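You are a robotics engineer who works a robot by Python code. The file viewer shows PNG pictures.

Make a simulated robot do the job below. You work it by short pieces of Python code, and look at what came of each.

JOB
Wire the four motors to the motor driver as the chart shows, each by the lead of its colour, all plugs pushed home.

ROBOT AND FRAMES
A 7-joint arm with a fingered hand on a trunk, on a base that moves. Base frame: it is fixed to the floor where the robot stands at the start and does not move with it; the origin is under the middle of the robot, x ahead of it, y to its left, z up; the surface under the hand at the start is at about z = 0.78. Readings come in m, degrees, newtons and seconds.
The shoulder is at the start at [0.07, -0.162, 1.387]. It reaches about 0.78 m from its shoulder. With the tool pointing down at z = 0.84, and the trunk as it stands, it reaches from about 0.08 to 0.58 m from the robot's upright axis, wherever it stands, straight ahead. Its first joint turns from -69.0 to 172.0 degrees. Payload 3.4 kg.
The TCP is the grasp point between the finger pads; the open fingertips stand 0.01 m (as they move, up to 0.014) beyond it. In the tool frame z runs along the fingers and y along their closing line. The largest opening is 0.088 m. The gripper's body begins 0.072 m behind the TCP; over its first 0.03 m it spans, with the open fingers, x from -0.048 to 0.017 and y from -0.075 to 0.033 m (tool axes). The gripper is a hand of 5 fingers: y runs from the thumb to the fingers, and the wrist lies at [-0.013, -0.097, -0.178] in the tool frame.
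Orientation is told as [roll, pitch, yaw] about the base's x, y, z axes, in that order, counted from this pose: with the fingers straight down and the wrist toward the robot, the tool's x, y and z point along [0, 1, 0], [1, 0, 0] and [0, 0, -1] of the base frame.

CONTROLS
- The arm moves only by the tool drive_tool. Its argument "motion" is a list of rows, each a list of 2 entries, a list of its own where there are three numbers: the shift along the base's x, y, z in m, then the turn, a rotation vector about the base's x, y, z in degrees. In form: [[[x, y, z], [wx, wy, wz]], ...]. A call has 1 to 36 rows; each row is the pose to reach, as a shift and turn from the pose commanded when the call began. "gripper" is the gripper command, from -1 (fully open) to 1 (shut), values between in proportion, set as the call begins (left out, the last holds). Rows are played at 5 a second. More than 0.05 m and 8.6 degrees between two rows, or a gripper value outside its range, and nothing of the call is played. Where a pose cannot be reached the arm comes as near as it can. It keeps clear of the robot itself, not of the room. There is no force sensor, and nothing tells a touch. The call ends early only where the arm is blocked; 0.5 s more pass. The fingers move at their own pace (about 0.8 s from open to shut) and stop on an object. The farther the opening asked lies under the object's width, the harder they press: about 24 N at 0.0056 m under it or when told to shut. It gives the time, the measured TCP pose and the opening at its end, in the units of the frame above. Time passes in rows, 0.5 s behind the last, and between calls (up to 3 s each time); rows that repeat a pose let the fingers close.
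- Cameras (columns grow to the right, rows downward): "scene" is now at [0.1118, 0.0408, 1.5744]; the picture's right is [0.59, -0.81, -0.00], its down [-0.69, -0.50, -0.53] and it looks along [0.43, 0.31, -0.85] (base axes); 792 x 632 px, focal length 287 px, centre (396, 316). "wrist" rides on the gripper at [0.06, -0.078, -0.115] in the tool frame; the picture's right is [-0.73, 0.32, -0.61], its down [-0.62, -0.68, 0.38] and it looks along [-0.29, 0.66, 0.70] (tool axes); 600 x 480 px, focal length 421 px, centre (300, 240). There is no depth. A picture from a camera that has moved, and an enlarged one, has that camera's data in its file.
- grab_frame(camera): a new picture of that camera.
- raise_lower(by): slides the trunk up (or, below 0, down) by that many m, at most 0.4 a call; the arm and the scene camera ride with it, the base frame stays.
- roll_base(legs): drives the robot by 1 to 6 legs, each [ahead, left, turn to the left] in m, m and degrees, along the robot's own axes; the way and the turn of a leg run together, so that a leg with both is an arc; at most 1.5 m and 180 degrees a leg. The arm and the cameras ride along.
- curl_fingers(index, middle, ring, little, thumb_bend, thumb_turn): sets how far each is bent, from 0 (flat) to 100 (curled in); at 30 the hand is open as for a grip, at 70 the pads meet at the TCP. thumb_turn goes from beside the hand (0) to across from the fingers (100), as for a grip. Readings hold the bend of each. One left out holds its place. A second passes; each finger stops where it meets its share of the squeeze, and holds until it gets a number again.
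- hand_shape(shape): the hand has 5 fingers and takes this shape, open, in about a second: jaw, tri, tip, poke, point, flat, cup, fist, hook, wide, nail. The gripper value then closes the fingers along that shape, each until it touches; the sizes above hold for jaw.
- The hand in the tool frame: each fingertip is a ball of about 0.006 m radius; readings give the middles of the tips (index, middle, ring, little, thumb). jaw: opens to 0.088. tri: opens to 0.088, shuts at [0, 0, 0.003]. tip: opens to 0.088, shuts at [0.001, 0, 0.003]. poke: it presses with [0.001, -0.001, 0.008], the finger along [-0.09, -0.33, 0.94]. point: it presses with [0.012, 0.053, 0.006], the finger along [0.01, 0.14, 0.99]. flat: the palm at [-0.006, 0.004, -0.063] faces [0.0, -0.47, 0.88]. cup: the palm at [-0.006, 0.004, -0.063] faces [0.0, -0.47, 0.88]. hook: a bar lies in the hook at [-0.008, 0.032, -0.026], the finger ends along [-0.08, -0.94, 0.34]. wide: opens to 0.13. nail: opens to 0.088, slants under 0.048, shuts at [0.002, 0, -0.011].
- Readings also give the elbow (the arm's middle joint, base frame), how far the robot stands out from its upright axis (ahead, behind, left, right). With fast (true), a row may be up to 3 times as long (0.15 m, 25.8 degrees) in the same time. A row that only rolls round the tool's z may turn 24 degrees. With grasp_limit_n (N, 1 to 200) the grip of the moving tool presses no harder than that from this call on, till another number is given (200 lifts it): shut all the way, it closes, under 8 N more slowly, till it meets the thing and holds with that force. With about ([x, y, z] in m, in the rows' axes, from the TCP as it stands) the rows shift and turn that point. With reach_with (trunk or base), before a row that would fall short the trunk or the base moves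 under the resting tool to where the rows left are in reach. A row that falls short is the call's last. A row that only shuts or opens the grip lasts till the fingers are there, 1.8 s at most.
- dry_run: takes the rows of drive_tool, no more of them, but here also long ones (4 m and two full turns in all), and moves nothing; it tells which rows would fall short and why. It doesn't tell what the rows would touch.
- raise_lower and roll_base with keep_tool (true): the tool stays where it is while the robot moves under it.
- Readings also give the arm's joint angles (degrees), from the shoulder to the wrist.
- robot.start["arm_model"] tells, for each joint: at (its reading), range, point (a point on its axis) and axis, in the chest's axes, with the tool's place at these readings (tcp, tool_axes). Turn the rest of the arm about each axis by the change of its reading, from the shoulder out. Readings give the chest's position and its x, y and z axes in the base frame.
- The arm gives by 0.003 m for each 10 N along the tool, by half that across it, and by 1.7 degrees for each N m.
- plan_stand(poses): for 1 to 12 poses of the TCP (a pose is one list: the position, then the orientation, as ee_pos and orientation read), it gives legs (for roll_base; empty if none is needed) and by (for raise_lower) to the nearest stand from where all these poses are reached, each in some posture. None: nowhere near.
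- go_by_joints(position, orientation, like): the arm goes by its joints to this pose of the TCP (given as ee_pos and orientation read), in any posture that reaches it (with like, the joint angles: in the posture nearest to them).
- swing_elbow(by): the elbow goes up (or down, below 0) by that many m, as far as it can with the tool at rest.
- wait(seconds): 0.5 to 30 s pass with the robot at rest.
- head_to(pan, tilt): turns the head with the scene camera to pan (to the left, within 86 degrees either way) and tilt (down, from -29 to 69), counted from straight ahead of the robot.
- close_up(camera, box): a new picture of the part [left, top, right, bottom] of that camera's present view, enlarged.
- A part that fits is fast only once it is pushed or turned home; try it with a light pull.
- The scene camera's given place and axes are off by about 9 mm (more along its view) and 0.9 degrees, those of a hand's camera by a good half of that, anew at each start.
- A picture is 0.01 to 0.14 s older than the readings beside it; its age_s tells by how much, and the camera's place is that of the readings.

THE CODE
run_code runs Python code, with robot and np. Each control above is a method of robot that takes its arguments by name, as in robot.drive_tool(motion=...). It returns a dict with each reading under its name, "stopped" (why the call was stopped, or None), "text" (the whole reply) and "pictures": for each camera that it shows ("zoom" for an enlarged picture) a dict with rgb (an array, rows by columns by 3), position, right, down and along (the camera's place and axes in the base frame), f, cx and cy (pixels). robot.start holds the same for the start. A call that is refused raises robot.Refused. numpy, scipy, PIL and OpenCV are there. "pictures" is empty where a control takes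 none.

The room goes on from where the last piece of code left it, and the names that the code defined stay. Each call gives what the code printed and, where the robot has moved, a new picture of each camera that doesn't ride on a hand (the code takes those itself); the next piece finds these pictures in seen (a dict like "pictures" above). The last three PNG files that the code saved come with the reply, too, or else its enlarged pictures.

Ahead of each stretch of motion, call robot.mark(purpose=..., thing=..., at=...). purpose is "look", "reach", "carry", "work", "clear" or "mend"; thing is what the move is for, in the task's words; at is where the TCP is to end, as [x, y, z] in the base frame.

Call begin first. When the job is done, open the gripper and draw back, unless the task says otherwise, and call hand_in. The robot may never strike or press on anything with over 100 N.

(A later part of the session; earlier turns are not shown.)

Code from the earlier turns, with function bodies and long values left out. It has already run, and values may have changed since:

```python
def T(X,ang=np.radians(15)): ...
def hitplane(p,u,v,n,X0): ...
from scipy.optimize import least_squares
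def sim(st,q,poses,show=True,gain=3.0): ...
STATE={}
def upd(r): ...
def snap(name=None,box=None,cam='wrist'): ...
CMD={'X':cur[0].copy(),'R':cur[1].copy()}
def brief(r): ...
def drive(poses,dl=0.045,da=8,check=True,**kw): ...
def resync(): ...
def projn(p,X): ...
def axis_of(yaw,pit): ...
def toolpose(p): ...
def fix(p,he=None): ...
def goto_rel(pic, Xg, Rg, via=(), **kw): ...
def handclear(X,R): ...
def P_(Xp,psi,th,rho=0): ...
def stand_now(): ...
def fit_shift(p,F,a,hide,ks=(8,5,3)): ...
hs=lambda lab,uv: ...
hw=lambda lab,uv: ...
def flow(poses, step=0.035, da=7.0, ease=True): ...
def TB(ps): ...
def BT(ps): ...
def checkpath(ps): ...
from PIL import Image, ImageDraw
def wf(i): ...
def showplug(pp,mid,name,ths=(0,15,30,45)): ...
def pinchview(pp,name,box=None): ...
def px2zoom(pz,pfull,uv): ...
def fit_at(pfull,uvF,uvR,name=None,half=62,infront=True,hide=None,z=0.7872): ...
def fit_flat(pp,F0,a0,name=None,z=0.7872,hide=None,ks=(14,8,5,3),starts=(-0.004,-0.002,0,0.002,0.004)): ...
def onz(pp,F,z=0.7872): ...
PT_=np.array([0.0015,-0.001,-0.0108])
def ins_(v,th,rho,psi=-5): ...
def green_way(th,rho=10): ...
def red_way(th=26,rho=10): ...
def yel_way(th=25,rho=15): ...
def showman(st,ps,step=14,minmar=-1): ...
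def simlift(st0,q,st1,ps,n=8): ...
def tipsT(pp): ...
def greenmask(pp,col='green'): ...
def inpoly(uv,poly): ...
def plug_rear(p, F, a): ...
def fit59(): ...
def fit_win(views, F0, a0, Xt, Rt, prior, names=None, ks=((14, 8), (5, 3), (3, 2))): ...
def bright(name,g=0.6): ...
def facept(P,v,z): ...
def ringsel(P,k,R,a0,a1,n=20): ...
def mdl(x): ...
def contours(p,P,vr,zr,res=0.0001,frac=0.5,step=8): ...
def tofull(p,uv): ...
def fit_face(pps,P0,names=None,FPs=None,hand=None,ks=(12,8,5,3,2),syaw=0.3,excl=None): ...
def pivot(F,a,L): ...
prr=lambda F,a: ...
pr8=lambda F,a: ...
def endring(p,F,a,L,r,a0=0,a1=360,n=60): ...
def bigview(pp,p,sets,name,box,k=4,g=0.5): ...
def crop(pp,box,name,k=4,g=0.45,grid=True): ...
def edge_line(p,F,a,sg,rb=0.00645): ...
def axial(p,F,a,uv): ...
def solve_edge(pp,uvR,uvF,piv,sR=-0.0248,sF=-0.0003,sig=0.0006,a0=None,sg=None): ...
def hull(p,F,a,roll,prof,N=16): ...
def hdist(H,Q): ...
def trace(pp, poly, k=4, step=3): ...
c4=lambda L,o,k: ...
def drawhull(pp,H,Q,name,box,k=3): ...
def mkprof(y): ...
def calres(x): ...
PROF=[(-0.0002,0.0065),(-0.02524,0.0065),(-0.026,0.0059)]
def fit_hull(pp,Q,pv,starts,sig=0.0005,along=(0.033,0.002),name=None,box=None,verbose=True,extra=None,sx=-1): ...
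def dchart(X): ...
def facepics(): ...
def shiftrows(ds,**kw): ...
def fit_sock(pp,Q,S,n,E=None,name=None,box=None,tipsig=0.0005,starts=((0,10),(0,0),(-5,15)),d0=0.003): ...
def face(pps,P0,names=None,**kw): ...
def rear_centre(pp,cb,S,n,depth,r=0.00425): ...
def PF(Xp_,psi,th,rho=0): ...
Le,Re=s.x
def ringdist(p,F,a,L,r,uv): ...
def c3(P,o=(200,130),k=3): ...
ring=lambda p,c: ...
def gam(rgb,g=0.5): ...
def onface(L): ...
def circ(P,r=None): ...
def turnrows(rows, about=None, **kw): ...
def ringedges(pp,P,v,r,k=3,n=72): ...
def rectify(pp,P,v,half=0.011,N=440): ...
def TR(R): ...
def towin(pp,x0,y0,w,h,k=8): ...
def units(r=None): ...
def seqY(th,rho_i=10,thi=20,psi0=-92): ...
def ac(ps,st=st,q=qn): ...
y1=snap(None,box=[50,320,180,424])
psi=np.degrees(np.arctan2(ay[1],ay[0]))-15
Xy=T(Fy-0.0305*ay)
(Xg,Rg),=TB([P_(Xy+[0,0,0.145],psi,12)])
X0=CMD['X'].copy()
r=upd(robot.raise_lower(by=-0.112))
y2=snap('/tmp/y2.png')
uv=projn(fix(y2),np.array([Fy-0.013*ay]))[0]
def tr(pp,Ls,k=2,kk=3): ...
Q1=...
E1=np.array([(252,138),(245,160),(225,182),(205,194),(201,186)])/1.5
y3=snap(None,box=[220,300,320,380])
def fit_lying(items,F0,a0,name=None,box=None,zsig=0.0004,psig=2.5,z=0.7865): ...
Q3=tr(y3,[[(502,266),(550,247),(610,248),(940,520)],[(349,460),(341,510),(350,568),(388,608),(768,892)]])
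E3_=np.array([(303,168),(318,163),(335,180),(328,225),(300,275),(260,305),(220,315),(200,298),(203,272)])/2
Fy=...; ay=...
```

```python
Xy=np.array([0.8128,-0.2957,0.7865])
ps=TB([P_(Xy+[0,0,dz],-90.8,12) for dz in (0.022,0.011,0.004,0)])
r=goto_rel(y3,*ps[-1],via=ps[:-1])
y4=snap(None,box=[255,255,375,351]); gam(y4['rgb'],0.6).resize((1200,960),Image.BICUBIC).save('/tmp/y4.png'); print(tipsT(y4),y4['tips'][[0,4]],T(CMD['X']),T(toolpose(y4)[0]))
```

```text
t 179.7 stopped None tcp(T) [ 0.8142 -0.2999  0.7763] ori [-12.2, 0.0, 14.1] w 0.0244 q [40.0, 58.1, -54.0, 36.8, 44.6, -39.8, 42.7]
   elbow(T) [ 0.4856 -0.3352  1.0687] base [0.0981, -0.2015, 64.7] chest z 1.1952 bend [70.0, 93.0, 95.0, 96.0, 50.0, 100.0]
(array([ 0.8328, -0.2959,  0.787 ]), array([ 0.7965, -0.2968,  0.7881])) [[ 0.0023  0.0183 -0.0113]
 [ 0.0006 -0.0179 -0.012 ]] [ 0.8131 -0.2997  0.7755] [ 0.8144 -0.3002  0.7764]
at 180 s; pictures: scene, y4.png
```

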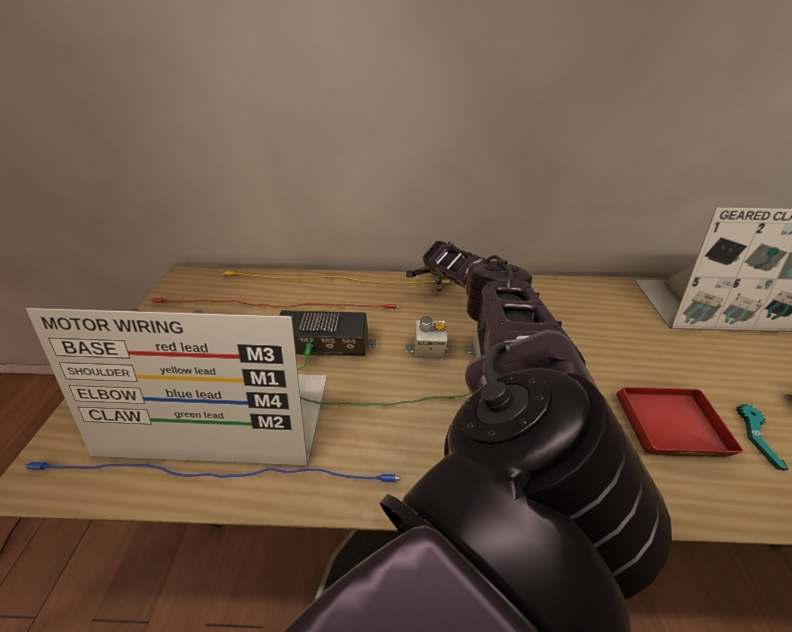

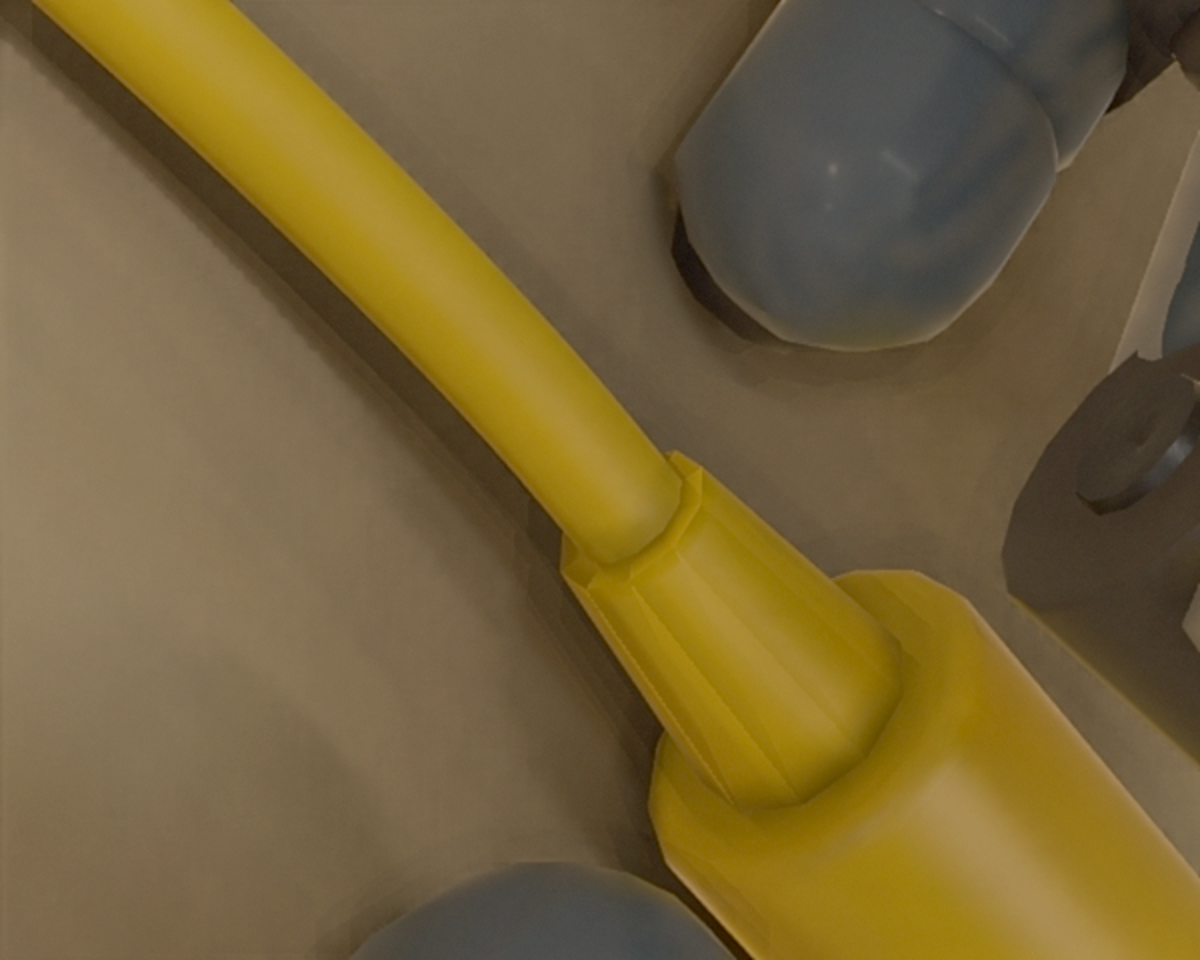

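```python
Q4=tr(y4,[[(836,577),(860,571),(918,572),(965,598),(1195,860)],[(663,735),(650,805),(666,862),(722,925)]])
E4=np.array([(668,455),(680,451),(702,468),(700,500),(675,550),(630,580),(585,586),(561,570),(563,535)])/2
for zs in (0.0004,0.003): F,a=fit_lying([(y4,Q4,E4)],Fy,ay,'/tmp/y3.png',zsig=zs)
ti,tt=tipsT(y4); print('mid-rear mm',((0.5*(ti+tt)-T(F-0.026*a))*1000).round(1))
```

```text
cost 12.6 F [ 0.8129 -0.3268  0.7867] rear [ 0.8127 -0.3008  0.7876] psi -89.6 pitch -2.0
cost 8.5 F [ 0.8128 -0.3266  0.7868] rear [ 0.8126 -0.3006  0.7878] psi -89.5 pitch -2.1
mid-rear mm [ 2.1  4.2 -0.2]
at 180 s; pictures: y3.png
```

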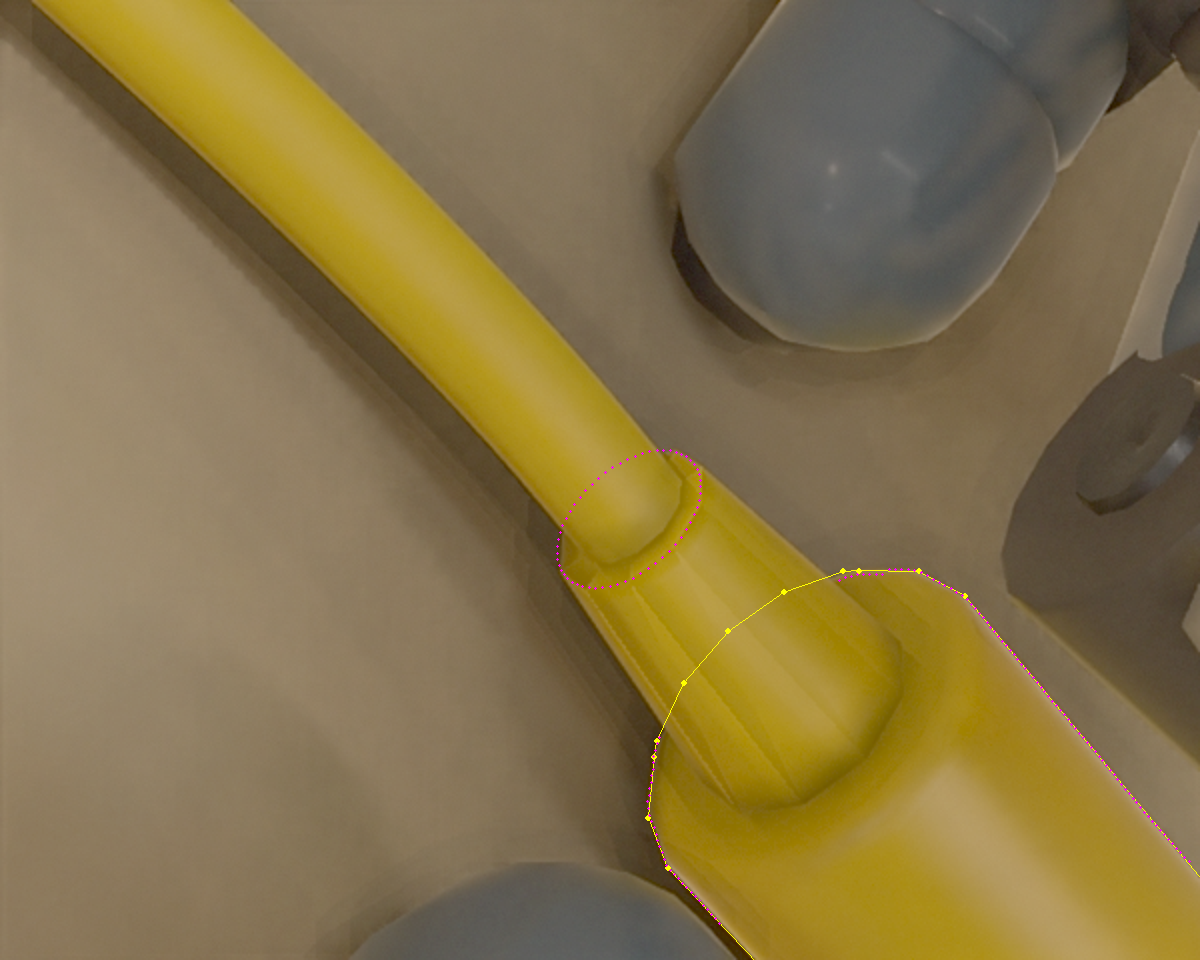

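```python
r=shiftrows([[0,0.0002,-0.0003],[0,0.0004,-0.0006],[0,0.0004,-0.0008],[0,0.0004,-0.0008],[0,0.0004,-0.0008]],gripper=1,grasp_limit_n=5)
y5=snap(None,box=[255,255,395,367]); pinchview(y5,'/tmp/y5.png'); print(tipsT(y5),y5['tips'][[0,4]])
```

```text
t 181.9 stopped None tcp(T) [ 0.8146 -0.2996  0.7759] ori [-12.2, 0.0, 14.0] w 0.0032 q [40.2, 57.8, -54.0, 36.3, 44.6, -39.7, 42.5]
   elbow(T) [ 0.4857 -0.3315  1.067 ] base [0.0981, -0.2015, 64.7] chest z 1.1951 bend [76.0, 99.0, 99.0, 100.0, 50.0, 100.0]
(array([ 0.8196, -0.2954,  0.7863]), array([ 0.8052, -0.2954,  0.7869])) [[ 0.0025  0.0048 -0.011 ]
 [ 0.0021 -0.0096 -0.0115]]
at 182 s; pictures: scene, y5.png
```

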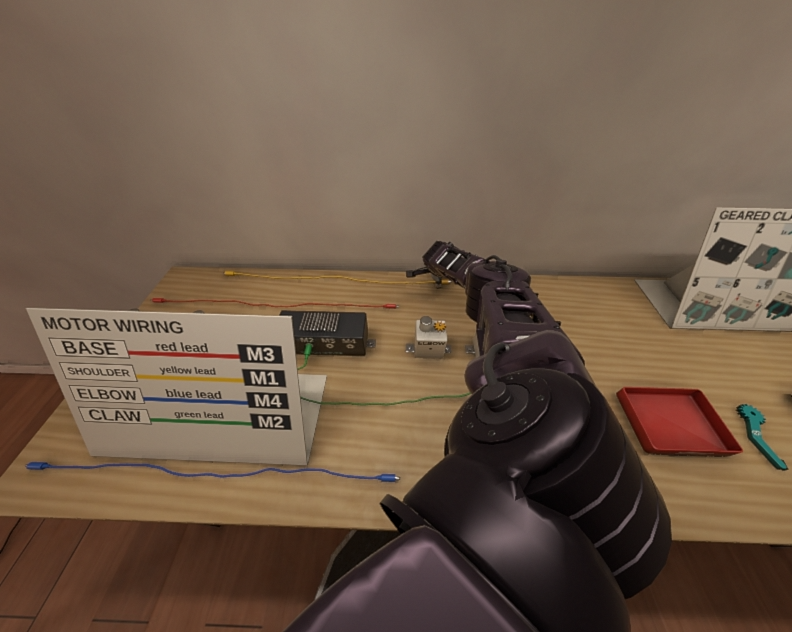

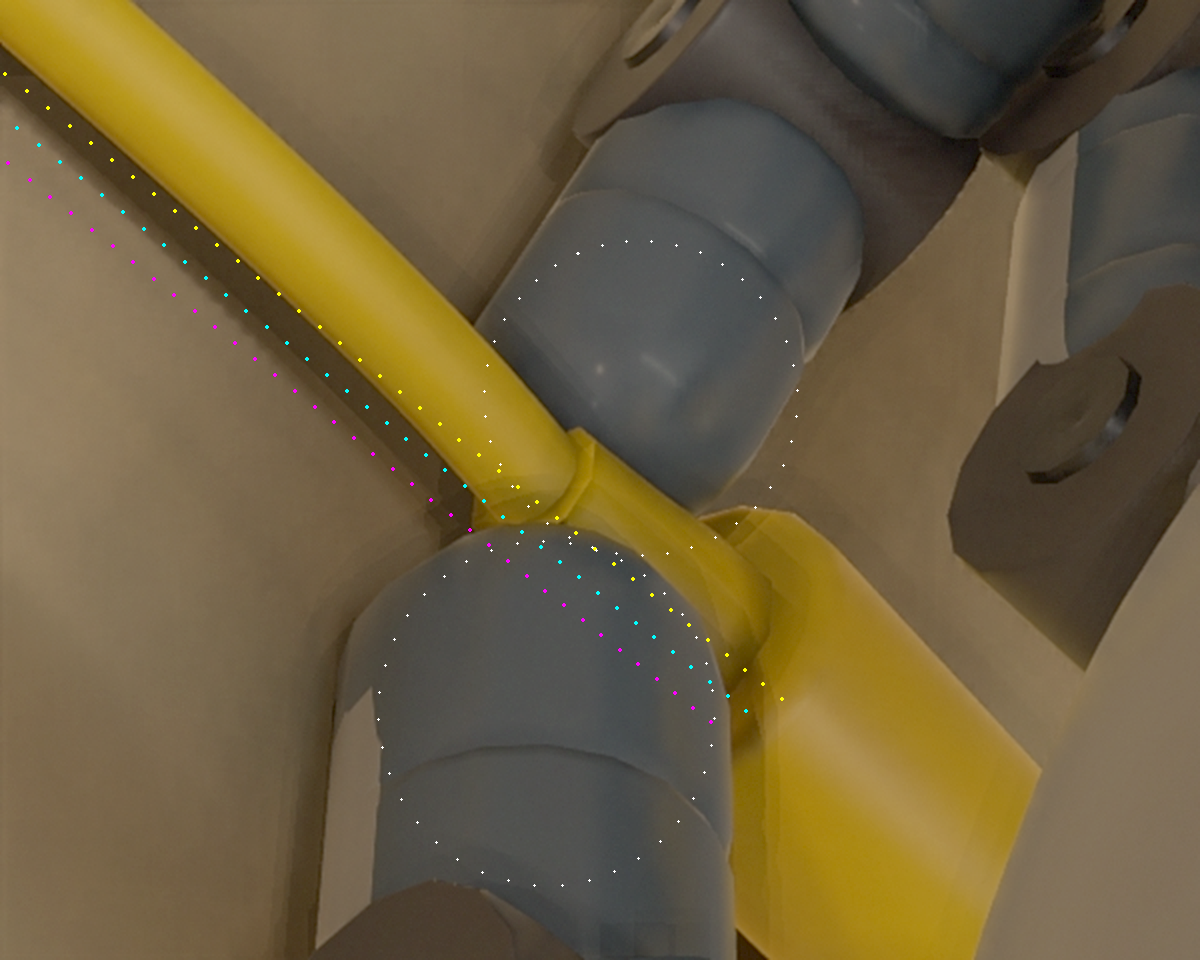

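```python
X0=T(CMD['X']+CMD['R']@PT_); print(X0)
lift=[P_(X0+[0,0,dz],-90.8,12) for dz in (0.007,0.015,0.024)]
viaA=[P_([0.80,-0.275,0.86],-88,12),P_([0.735,-0.15,0.945],-70,12,2),P_([0.64,0.03,0.985],-45,12,8)]
viaB=[P_([0.575,0.085,0.95],-20,12,15),P_([0.522,0.082,0.89],-3,12,18),P_([0.494,0.076,0.852],0,12,18),P_([0.488,0.074,0.828],0,12,18)]
full=flow(TB([lift[-1]]+viaA+viaB)); checkpath(full)
for p_ in viaA+viaB: print(handclear(*p_))
q,w=sim(stand_now(),STATE['joint angles'],lift+viaA+viaB,gain=0)
```

```text
[ 0.8121 -0.2956  0.785 ]
27 rows; end q [ 33.  52. -62. 102.  23. -26.  24.] margin 6 armclear 0.023 err 0.0000 {'cam': 25, 'bar': 48, 'little': 21, 'palm': 10, 'fing': 14}
{'cam': 132, 'bar': 139, 'little': 42, 'palm': 31, 'fing': 29}
{'cam': 162, 'bar': 173, 'little': 101, 'palm': 96, 'fing': 99}
{'cam': 62, 'bar': 83, 'little': 142, 'palm': 85, 'fing': 112}
{'cam': 27, 'bar': 53, 'little': 102, 'palm': 46, 'fing': 73}
{'cam': 27, 'bar': 53, 'little': 49, 'palm': 51, 'fing': 31}
{'cam': 25, 'bar': 49, 'little': 27, 'palm': 22, 'fing': 29}
{'cam': 30, 'bar': 53, 'little': 21, 'palm': 10, 'fing': 18}
   [ 0.8131 -0.2993  0.7817] [ 41.  58. -54.  35.  46. -39.  40.] mar 33 clear 0.076 err 0.0 elbow [ 0.48 -0.33  1.07]
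   [ 0.8131 -0.2993  0.7897] [ 40.  59. -54.  38.  46. -41.  42.] mar 36 clear 0.077 err 0.0 elbow [ 0.49 -0.34  1.07]
   [ 0.8131 -0.2993  0.7987] [ 40.  61. -54.  41.  46. -42.  43.] mar 39 clear 0.077 err 0.0 elbow [ 0.49 -0.34  1.08]
   [ 0.8011 -0.2787  0.8497] [ 40.  70. -53.  60.  45. -51.  48.] mar 30 clear 0.084 err 0.0 elbow [ 0.49 -0.38  1.11]
   [ 0.7375 -0.153   0.9348] [ 47.  73. -52.  90.  41. -67.  48.] mar 14 clear 0.102 err 0.0 elbow [ 0.49 -0.38  1.13]
   [0.6443 0.0291 0.975 ] [ 56.  55. -54. 101.  34. -73.  42.] mar 8 clear 0.066 err 0.0 elbow [ 0.5 -0.3  1.1]
   [0.5797 0.0871 0.9404] [ 50.  54. -58. 104.  33. -52.  32.] mar 12 clear 0.023 err 0.0 elbow [ 0.49 -0.3   1.08]
   [0.5259 0.0859 0.8806] [ 43.  56. -63. 104.  33. -32.  22.] mar 36 clear 0.025 err 0.0 elbow [ 0.48 -0.32  1.06]
   [0.4977 0.0801 0.8426] [ 37.  54. -63. 104.  27. -28.  24.] mar 39 clear 0.04 err 0.0 elbow [ 0.47 -0.32  1.04]
   [0.4917 0.0781 0.8186] [ 33.  52. -62. 102.  23. -26.  25.] mar 42 clear 0.045 err 0.0 elbow [ 0.46 -0.32  1.03]
at 182 s; pictures: none, as the robot has not moved
```

```python
viaA=[P_([0.80,-0.275,0.86],-88,12,1),P_([0.735,-0.15,0.94],-70,12,8),P_([0.64,0.035,0.98],-45,12,16)]
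save_cmd=dict(CMD); CMD['X'],CMD['R']=TB([lift[-1]])[0]; pa_=flow(TB(viaA)); CMD.update(save_cmd)
path=TB(lift)+pa_[1:]; checkpath(path)
robot.mark(purpose='carry',thing='yellow lead\'s right plug to M1',at=[float(x) for x in TB([P_([0.503,0.073,0.826],0,15,18)])[0][0]])
r=drive(path,dl=0.049,da=8.5)
y6=snap(None,box=[255,255,395,367]); pinchview(y6,'/tmp/y6.png'); print(y6['tips'][[0,4]])
y7=snap('/tmp/y7.png'); s4=snap('/tmp/s4.png',box=[200,180,420,356],cam='scene')
```

```text
19 rows; end q [ 52.  57. -54. 104.  24. -68.  49.] margin 13 armclear 0.048 err 0.0000 {'cam': 60, 'bar': 82, 'little': 28, 'palm': 19, 'fing': 11}
t 186.1 stopped None tcp(T) [0.6452 0.0347 0.971 ] ori [-12.0, -16.0, 60.0] w 0.0019 q [53.0, 56.5, -55.4, 104.7, 24.5, -69.0, 49.6]
   elbow(T) [ 0.506  -0.3087  1.092 ] base [0.0981, -0.2015, 64.7] chest z 1.1929 bend [75.0, 97.0, 99.0, 100.0, 50.0, 100.0]
[[ 0.0038  0.0047 -0.0103]
 [ 0.0021 -0.0096 -0.0115]]
at 187 s; pictures: scene, y6.png, y7.png, s4.png
```

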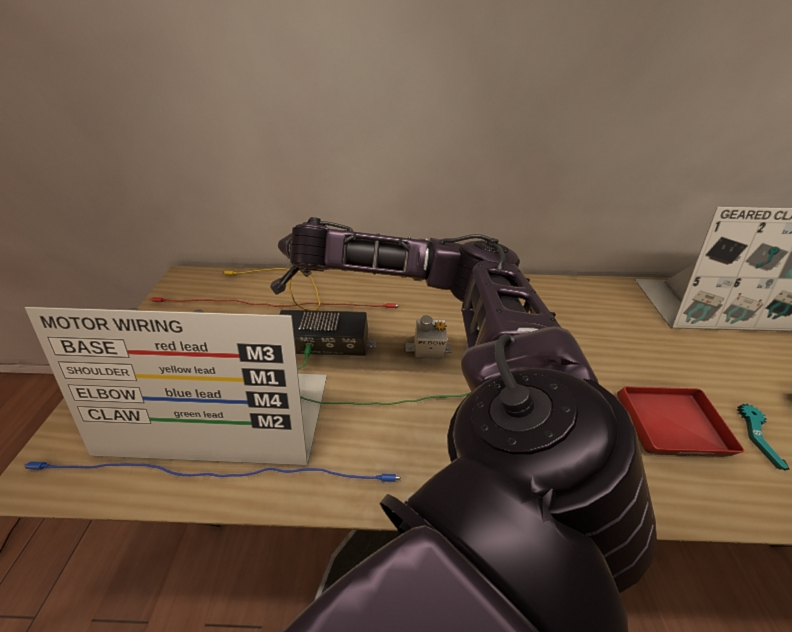

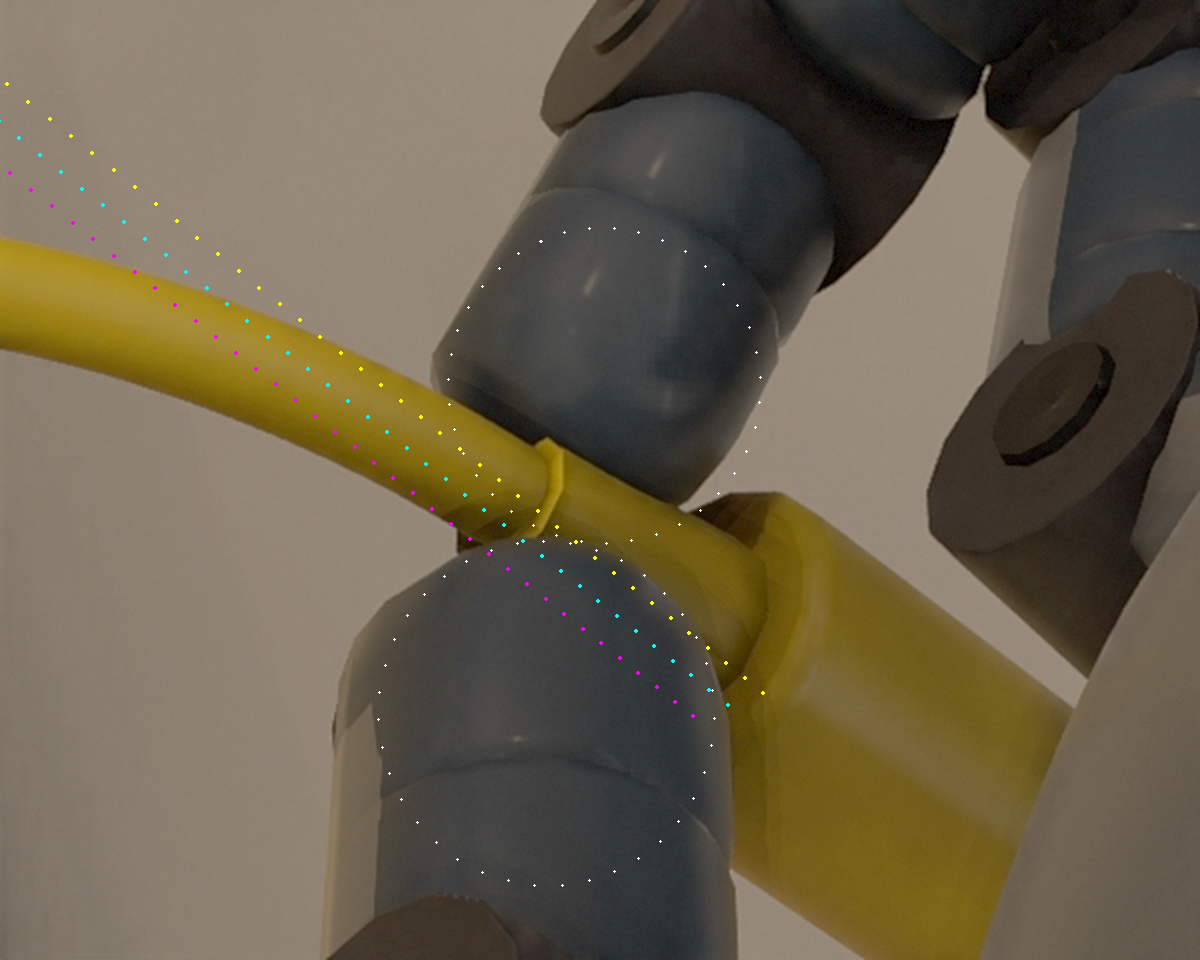

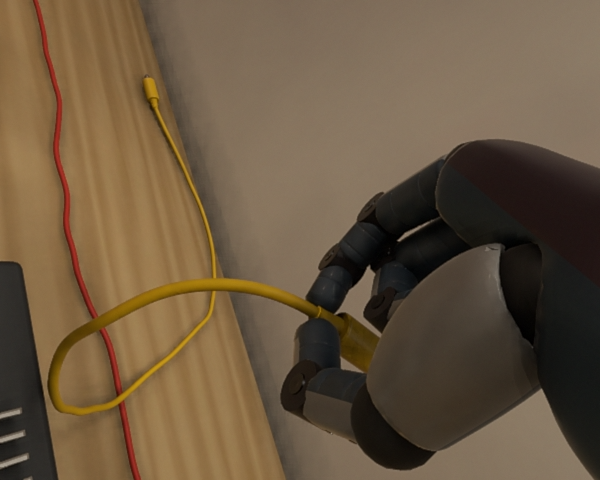

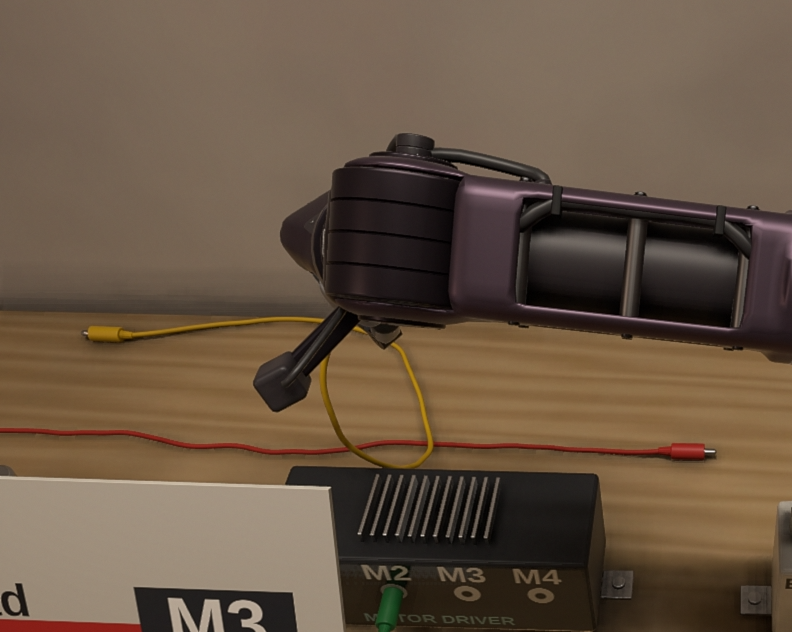

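```python
viaB=[P_([0.59,0.035,0.96],-33,12,17),P_([0.535,0.032,0.925],-18,12,18),P_([0.503,0.036,0.888],-8,12,18)]
for p_ in viaB: print(handclear(*p_))
path=flow(TB(viaB)); checkpath(path)
```

```text
{'cam': 26, 'bar': 51, 'little': 109, 'palm': 44, 'fing': 81}
{'cam': 17, 'bar': 40, 'little': 74, 'palm': 42, 'fing': 57}
{'cam': 22, 'bar': 47, 'little': 50, 'palm': 45, 'fing': 47}
9 rows; end q [ 38.  63. -63. 116.  18. -36.  41.] margin 14 armclear 0.030 err 0.0000 {'cam': 13, 'bar': 39, 'little': 50, 'palm': 40, 'fing': 47}
at 187 s; pictures: none, as the robot has not moved
```

```python
viaB=[P_([0.593,0.032,0.958],-31,11,20),P_([0.538,0.028,0.922],-16,11,22),P_([0.505,0.034,0.886],-7,11,20)]
path=flow(TB(viaB)); checkpath(path)
r=drive(path,dl=0.049,da=8.5)
y6=snap(None,box=[255,255,395,367]); pinchview(y6,'/tmp/y6.png'); print(y6['tips'][[0,4]])
y7=snap('/tmp/y7.png'); bright('/tmp/y7.png'); s4=snap('/tmp/s4.png',box=[200,240,400,400],cam='scene')
```

```text
9 rows; end q [ 37.  64. -64. 115.  16. -31.  42.] margin 15 armclear 0.042 err 0.0000 {'cam': 28, 'bar': 53, 'little': 47, 'palm': 48, 'fing': 43}
t 193.0 stopped None tcp(T) [0.5099 0.0382 0.8775] ori [-10.9, -20.1, 98.1] w 0.0019 q [36.0, 63.6, -62.4, 115.3, 16.6, -32.2, 41.3]
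   elbow(T) [ 0.481  -0.362   1.0726] base [0.0981, -0.2015, 64.7] chest z 1.1928 bend [75.0, 97.0, 99.0, 100.0, 50.0, 100.0]
[[ 0.0038  0.0047 -0.0103]
 [ 0.0021 -0.0096 -0.0115]]
at 195 s; pictures: scene, y6.png, y7.png, s4.png
```

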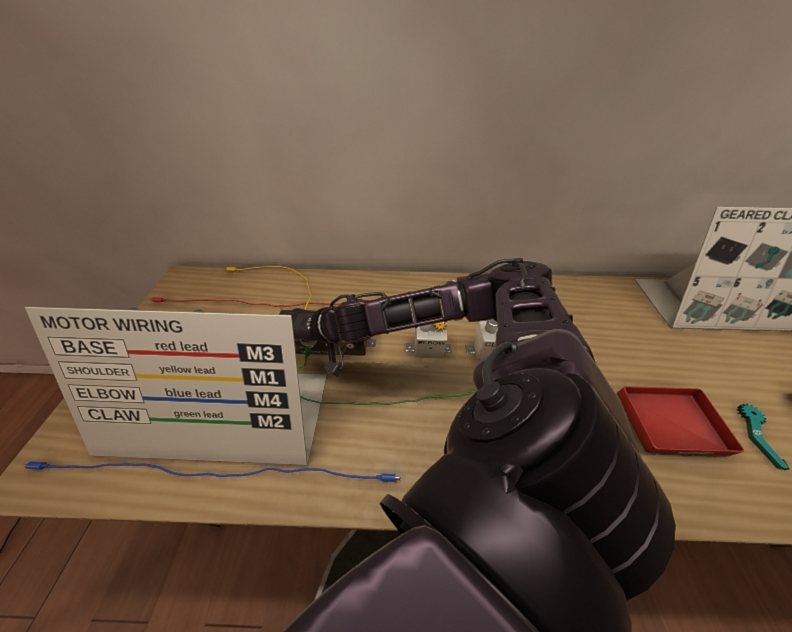

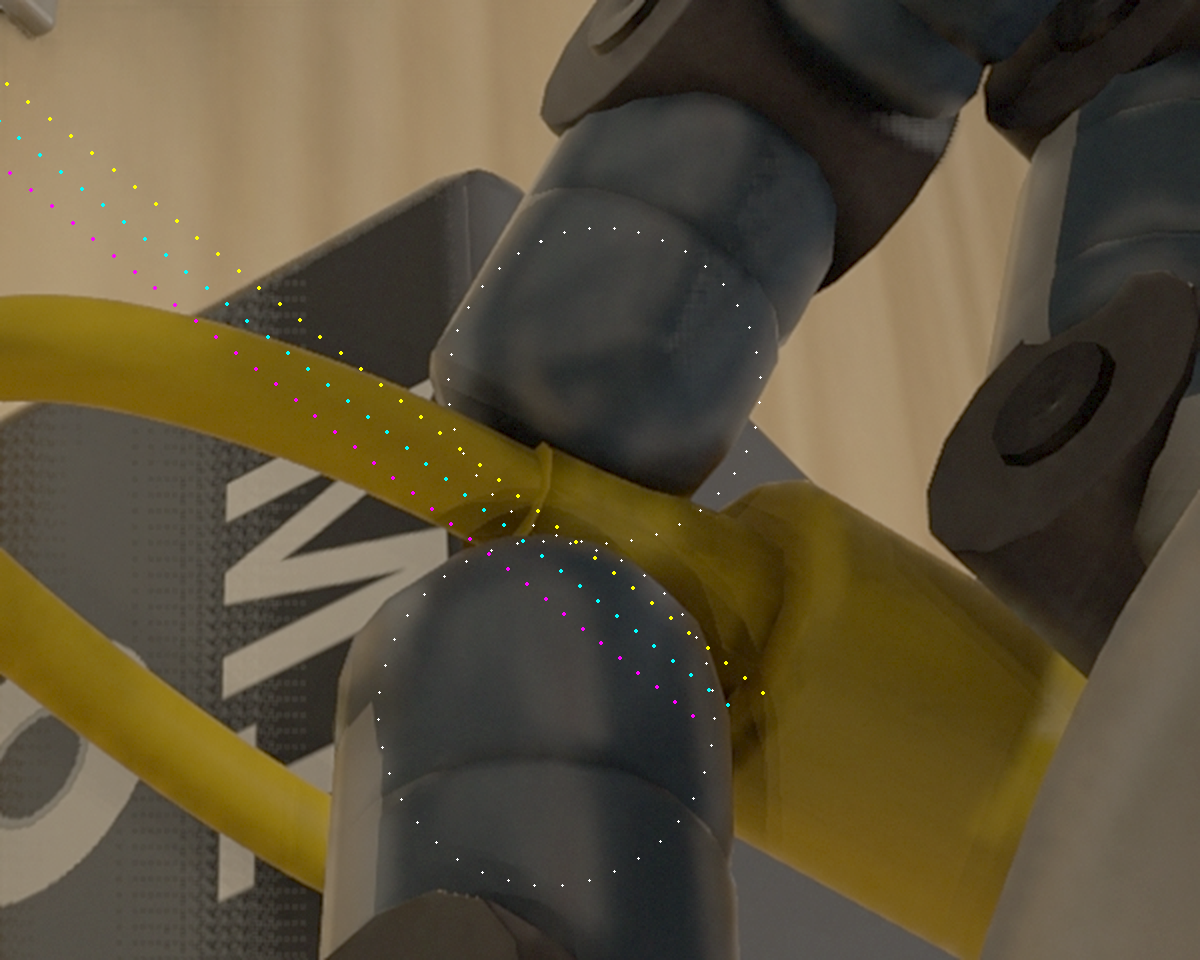

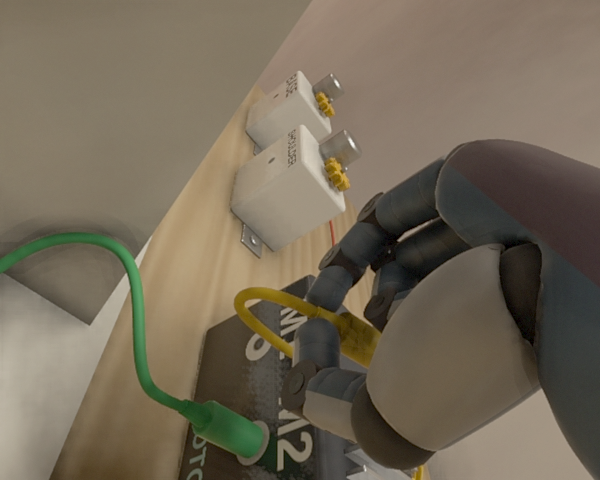

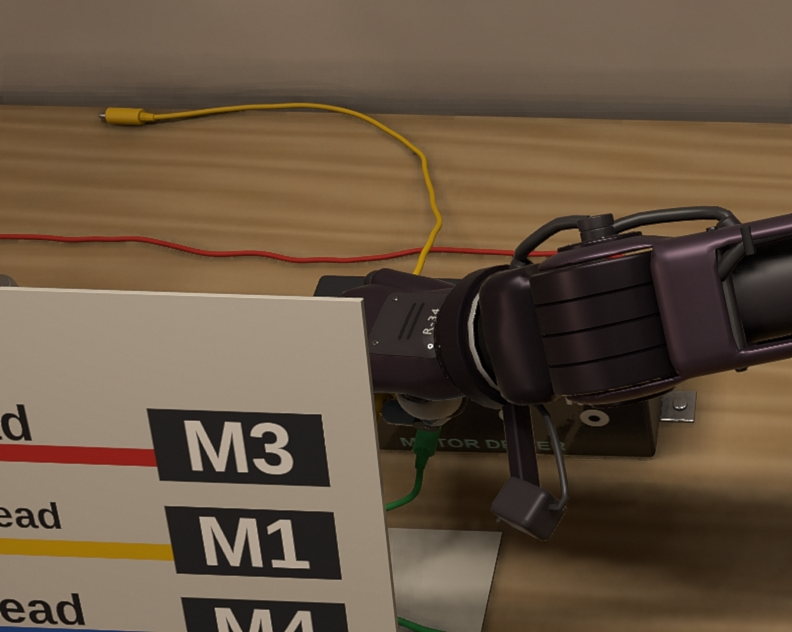

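```python
p=fix(y7)
print('edge crossing',T(hitplane(p,318,372,[0,0,1],[0,0,0.8605])))
print('back edge',T(hitplane(s4,417,272,[0,0,1],[0,0,0.8605])),'M2 plug (ref)',T(hitplane(s4,427,440,[0,0,1],[0,0,0.8255])))
for uv in [(432,248),(440,220),(425,160),(380,125),(300,105),(150,117),(105,117)]: print(uv,T(hitplane(s4,*uv,[0,0,1],[0,0,0.784])))
for uv in [(238,305),(250,292),(280,298),(255,328),(292,355)]:
    print(uv,[T(hitplane(p,*uv,[0,0,1],[0,0,z])).round(3).tolist() for z in (0.845,0.86,0.875)])
print('table back edge',T(hitplane(s4,120,105,[0,0,1],[0,0,0.78])))
Qh=tr(y6,[[(725,510),(760,486),(810,481),(1080,675)],[(738,834),(970,955)]]); pv=0.5*(y6['tips'][0]+y6['tips'][4])
Fh,ah=fit_hull(y6,Qh,pv,[(0,0),(0,12),(5,-10)],name='/tmp/h.png',box=[200,180,600,480])
print('world axis',T(toolpose(y6)[1]@ah))
```

```text
edge crossing [0.5393 0.0429 0.8605]
back edge [0.6202 0.0554 0.8605] M2 plug (ref) [0.5199 0.0344 0.8255]
(432, 248) [0.7095 0.0842 0.784 ]
(440, 220) [0.7376 0.0847 0.784 ]
(425, 160) [0.8014 0.1106 0.784 ]
(380, 125) [0.8407 0.1559 0.784 ]
(300, 105) [0.8628 0.2273 0.784 ]
(150, 117) [0.8446 0.3439 0.784 ]
(105, 117) [0.8435 0.3801 0.784 ]
(238, 305) [[0.506, 0.064, 0.845], [0.492, 0.045, 0.86], [0.478, 0.027, 0.875]]
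(250, 292) [[0.512, 0.076, 0.845], [0.497, 0.055, 0.86], [0.482, 0.035, 0.875]]
(280, 298) [[0.533, 0.088, 0.845], [0.515, 0.065, 0.86], [0.497, 0.043, 0.875]]
(255, 328) [[0.517, 0.059, 0.845], [0.502, 0.041, 0.86], [0.486, 0.023, 0.875]]
(292, 355) [[0.543, 0.06, 0.845], [0.523, 0.042, 0.86], [0.503, 0.024, 0.875]]
table back edge [0.863  0.3776 0.78  ]
cost 22.21 F [-0.0287  0.0071 -0.0033] yaw/pitch [18.7 18. ] tip [-0.0368  0.01   -0.0005] along 0.0338 off [-1.4 -1.3 -2.8]
cost 36.14 F [-0.0298  0.0012 -0.014 ] yaw/pitch [ 5.6 -6.8] tip [-0.0387  0.002  -0.0151] along 0.0331 off [-0.1  0.4  0.8]
world axis [ 0.9725  0.2322 -0.016 ]
at 195 s; pictures: h.png
```

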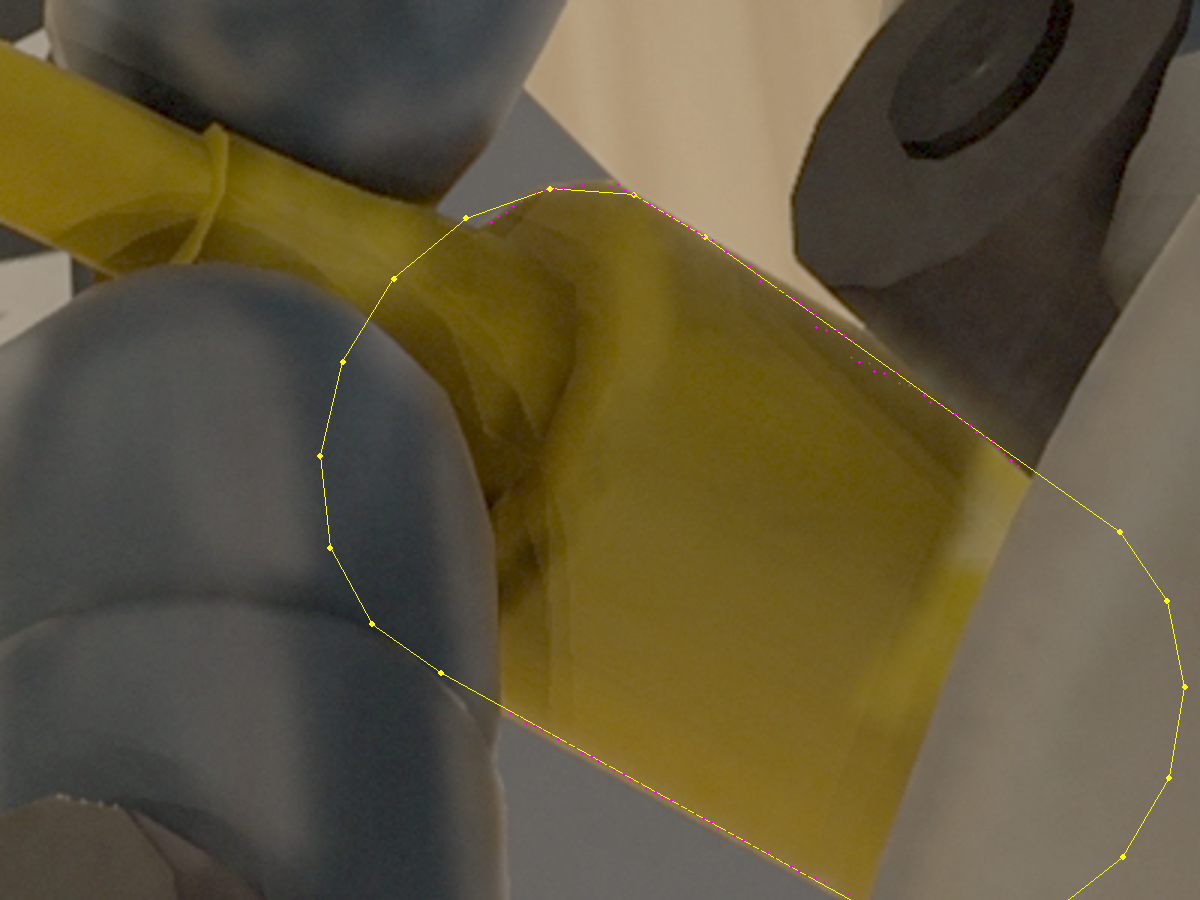

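```python
via=[P_([0.499,0.003,0.876],-4,10,16),P_([0.493,-0.008,0.857],0,9,12),P_([0.491,-0.002,0.846],0,8,10)]
path=flow(TB(via),step=0.018); checkpath(path)
r=drive(path,dl=0.049,da=8.5)
y6=snap(None,box=[255,255,395,367]); pinchview(y6,'/tmp/y6.png'); print(y6['tips'][[0,4]])
y7=snap('/tmp/y7.png'); bright('/tmp/y7.png'); s4=snap('/tmp/s4.png',box=[240,280,380,392],cam='scene')
```

```text
7 rows; end q [ 44.  68. -76. 112.  36. -26.  24.] margin 27 armclear 0.053 err 0.0000 {'cam': 35, 'bar': 59, 'little': 22, 'palm': 45, 'fing': 39}
t 199.9 stopped None tcp(T) [ 0.4949 -0.0007  0.8373] ori [-7.7, -10.1, 105.0] w 0.0018 q [43.3, 67.1, -74.6, 112.6, 36.1, -27.4, 24.1]
   elbow(T) [ 0.4876 -0.37    1.0907] base [0.0981, -0.2015, 64.7] chest z 1.1936 bend [75.0, 97.0, 99.0, 100.0, 50.0, 100.0]
[[ 0.0038  0.0047 -0.0103]
 [ 0.0021 -0.0096 -0.0115]]
at 202 s; pictures: scene, y6.png, y7.png, s4.png
```

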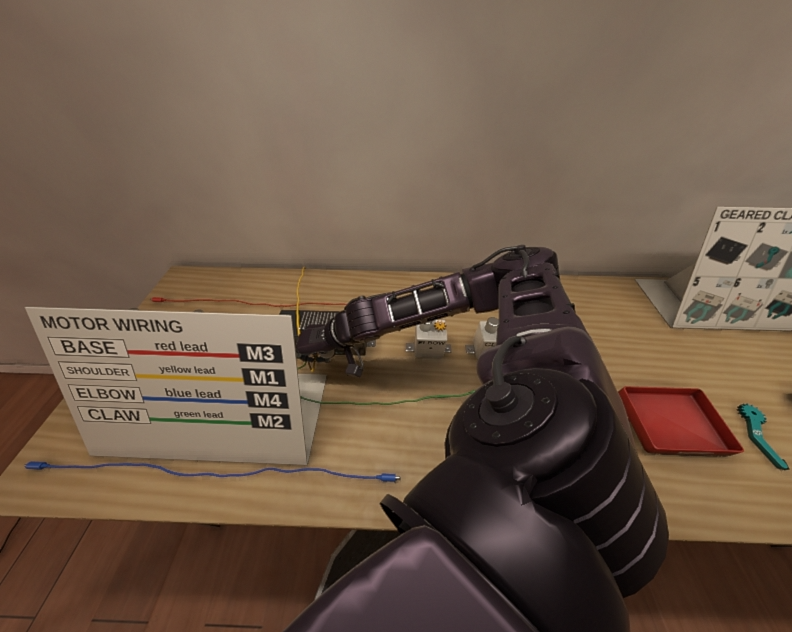

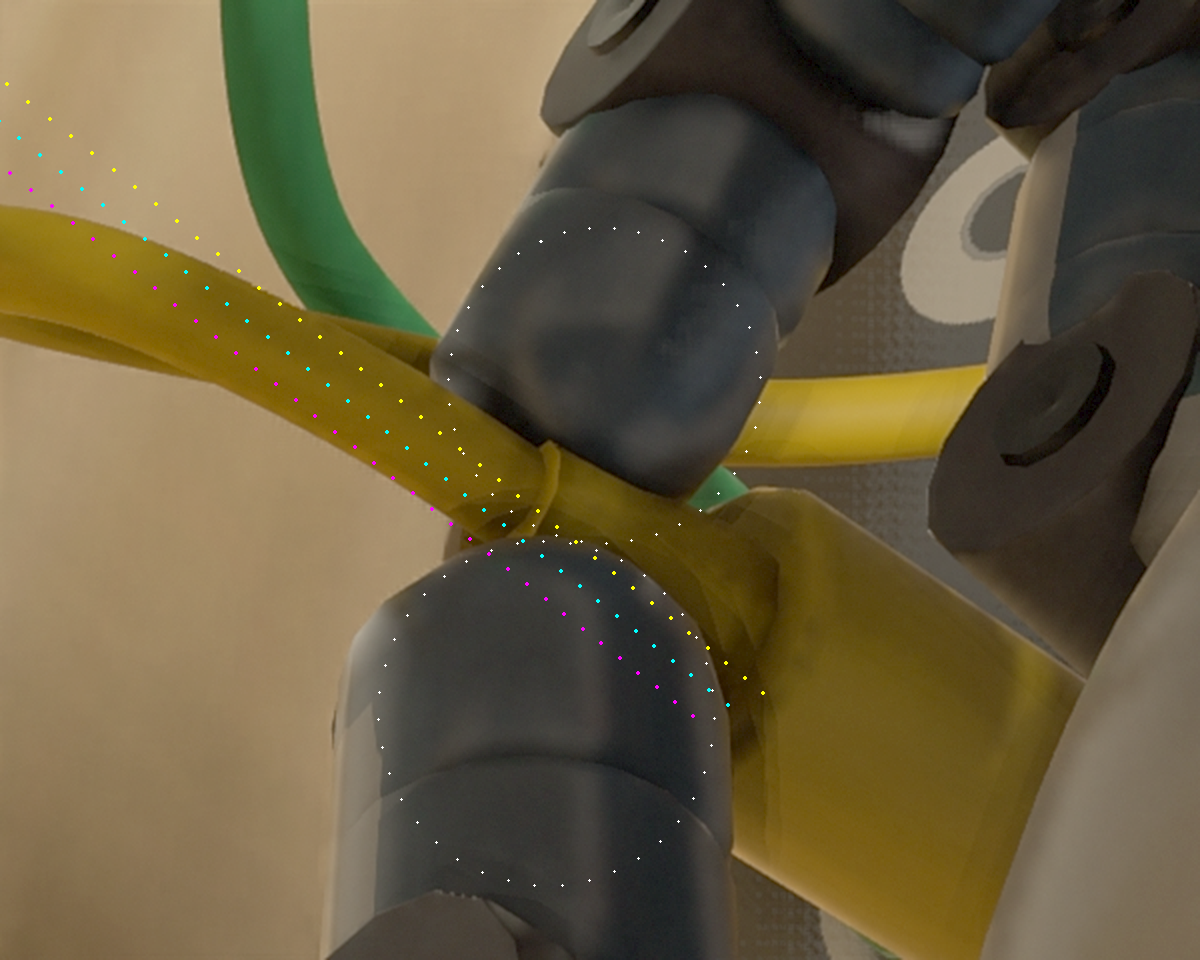

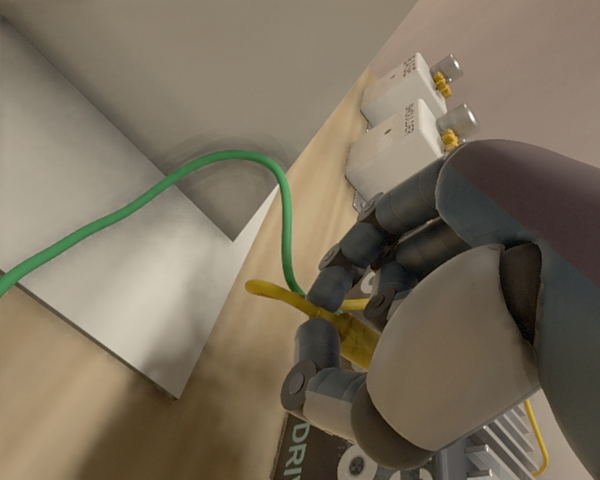

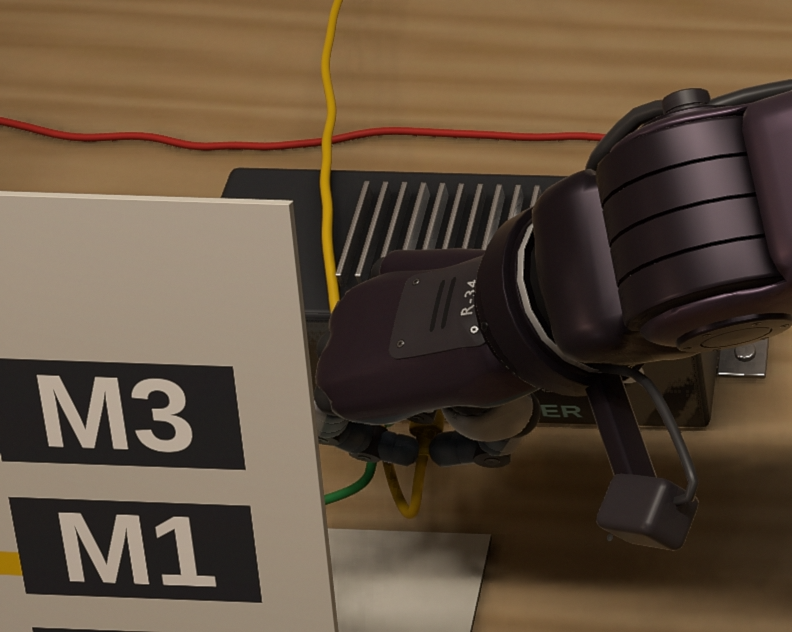

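```python
s5=snap('/tmp/s5.png',box=[220,230,360,342],cam='scene'); bright('/tmp/s5.png',0.7)
s6=snap('/tmp/s6.png',box=[275,245,335,293],cam='scene'); bright('/tmp/s6.png',0.6)
s7=snap('/tmp/s7.png',box=[0,230,260,438],cam='scene'); bright('/tmp/s7.png',0.7)
```

```text
at 205 s; pictures: s5.png, s6.png, s7.png
```

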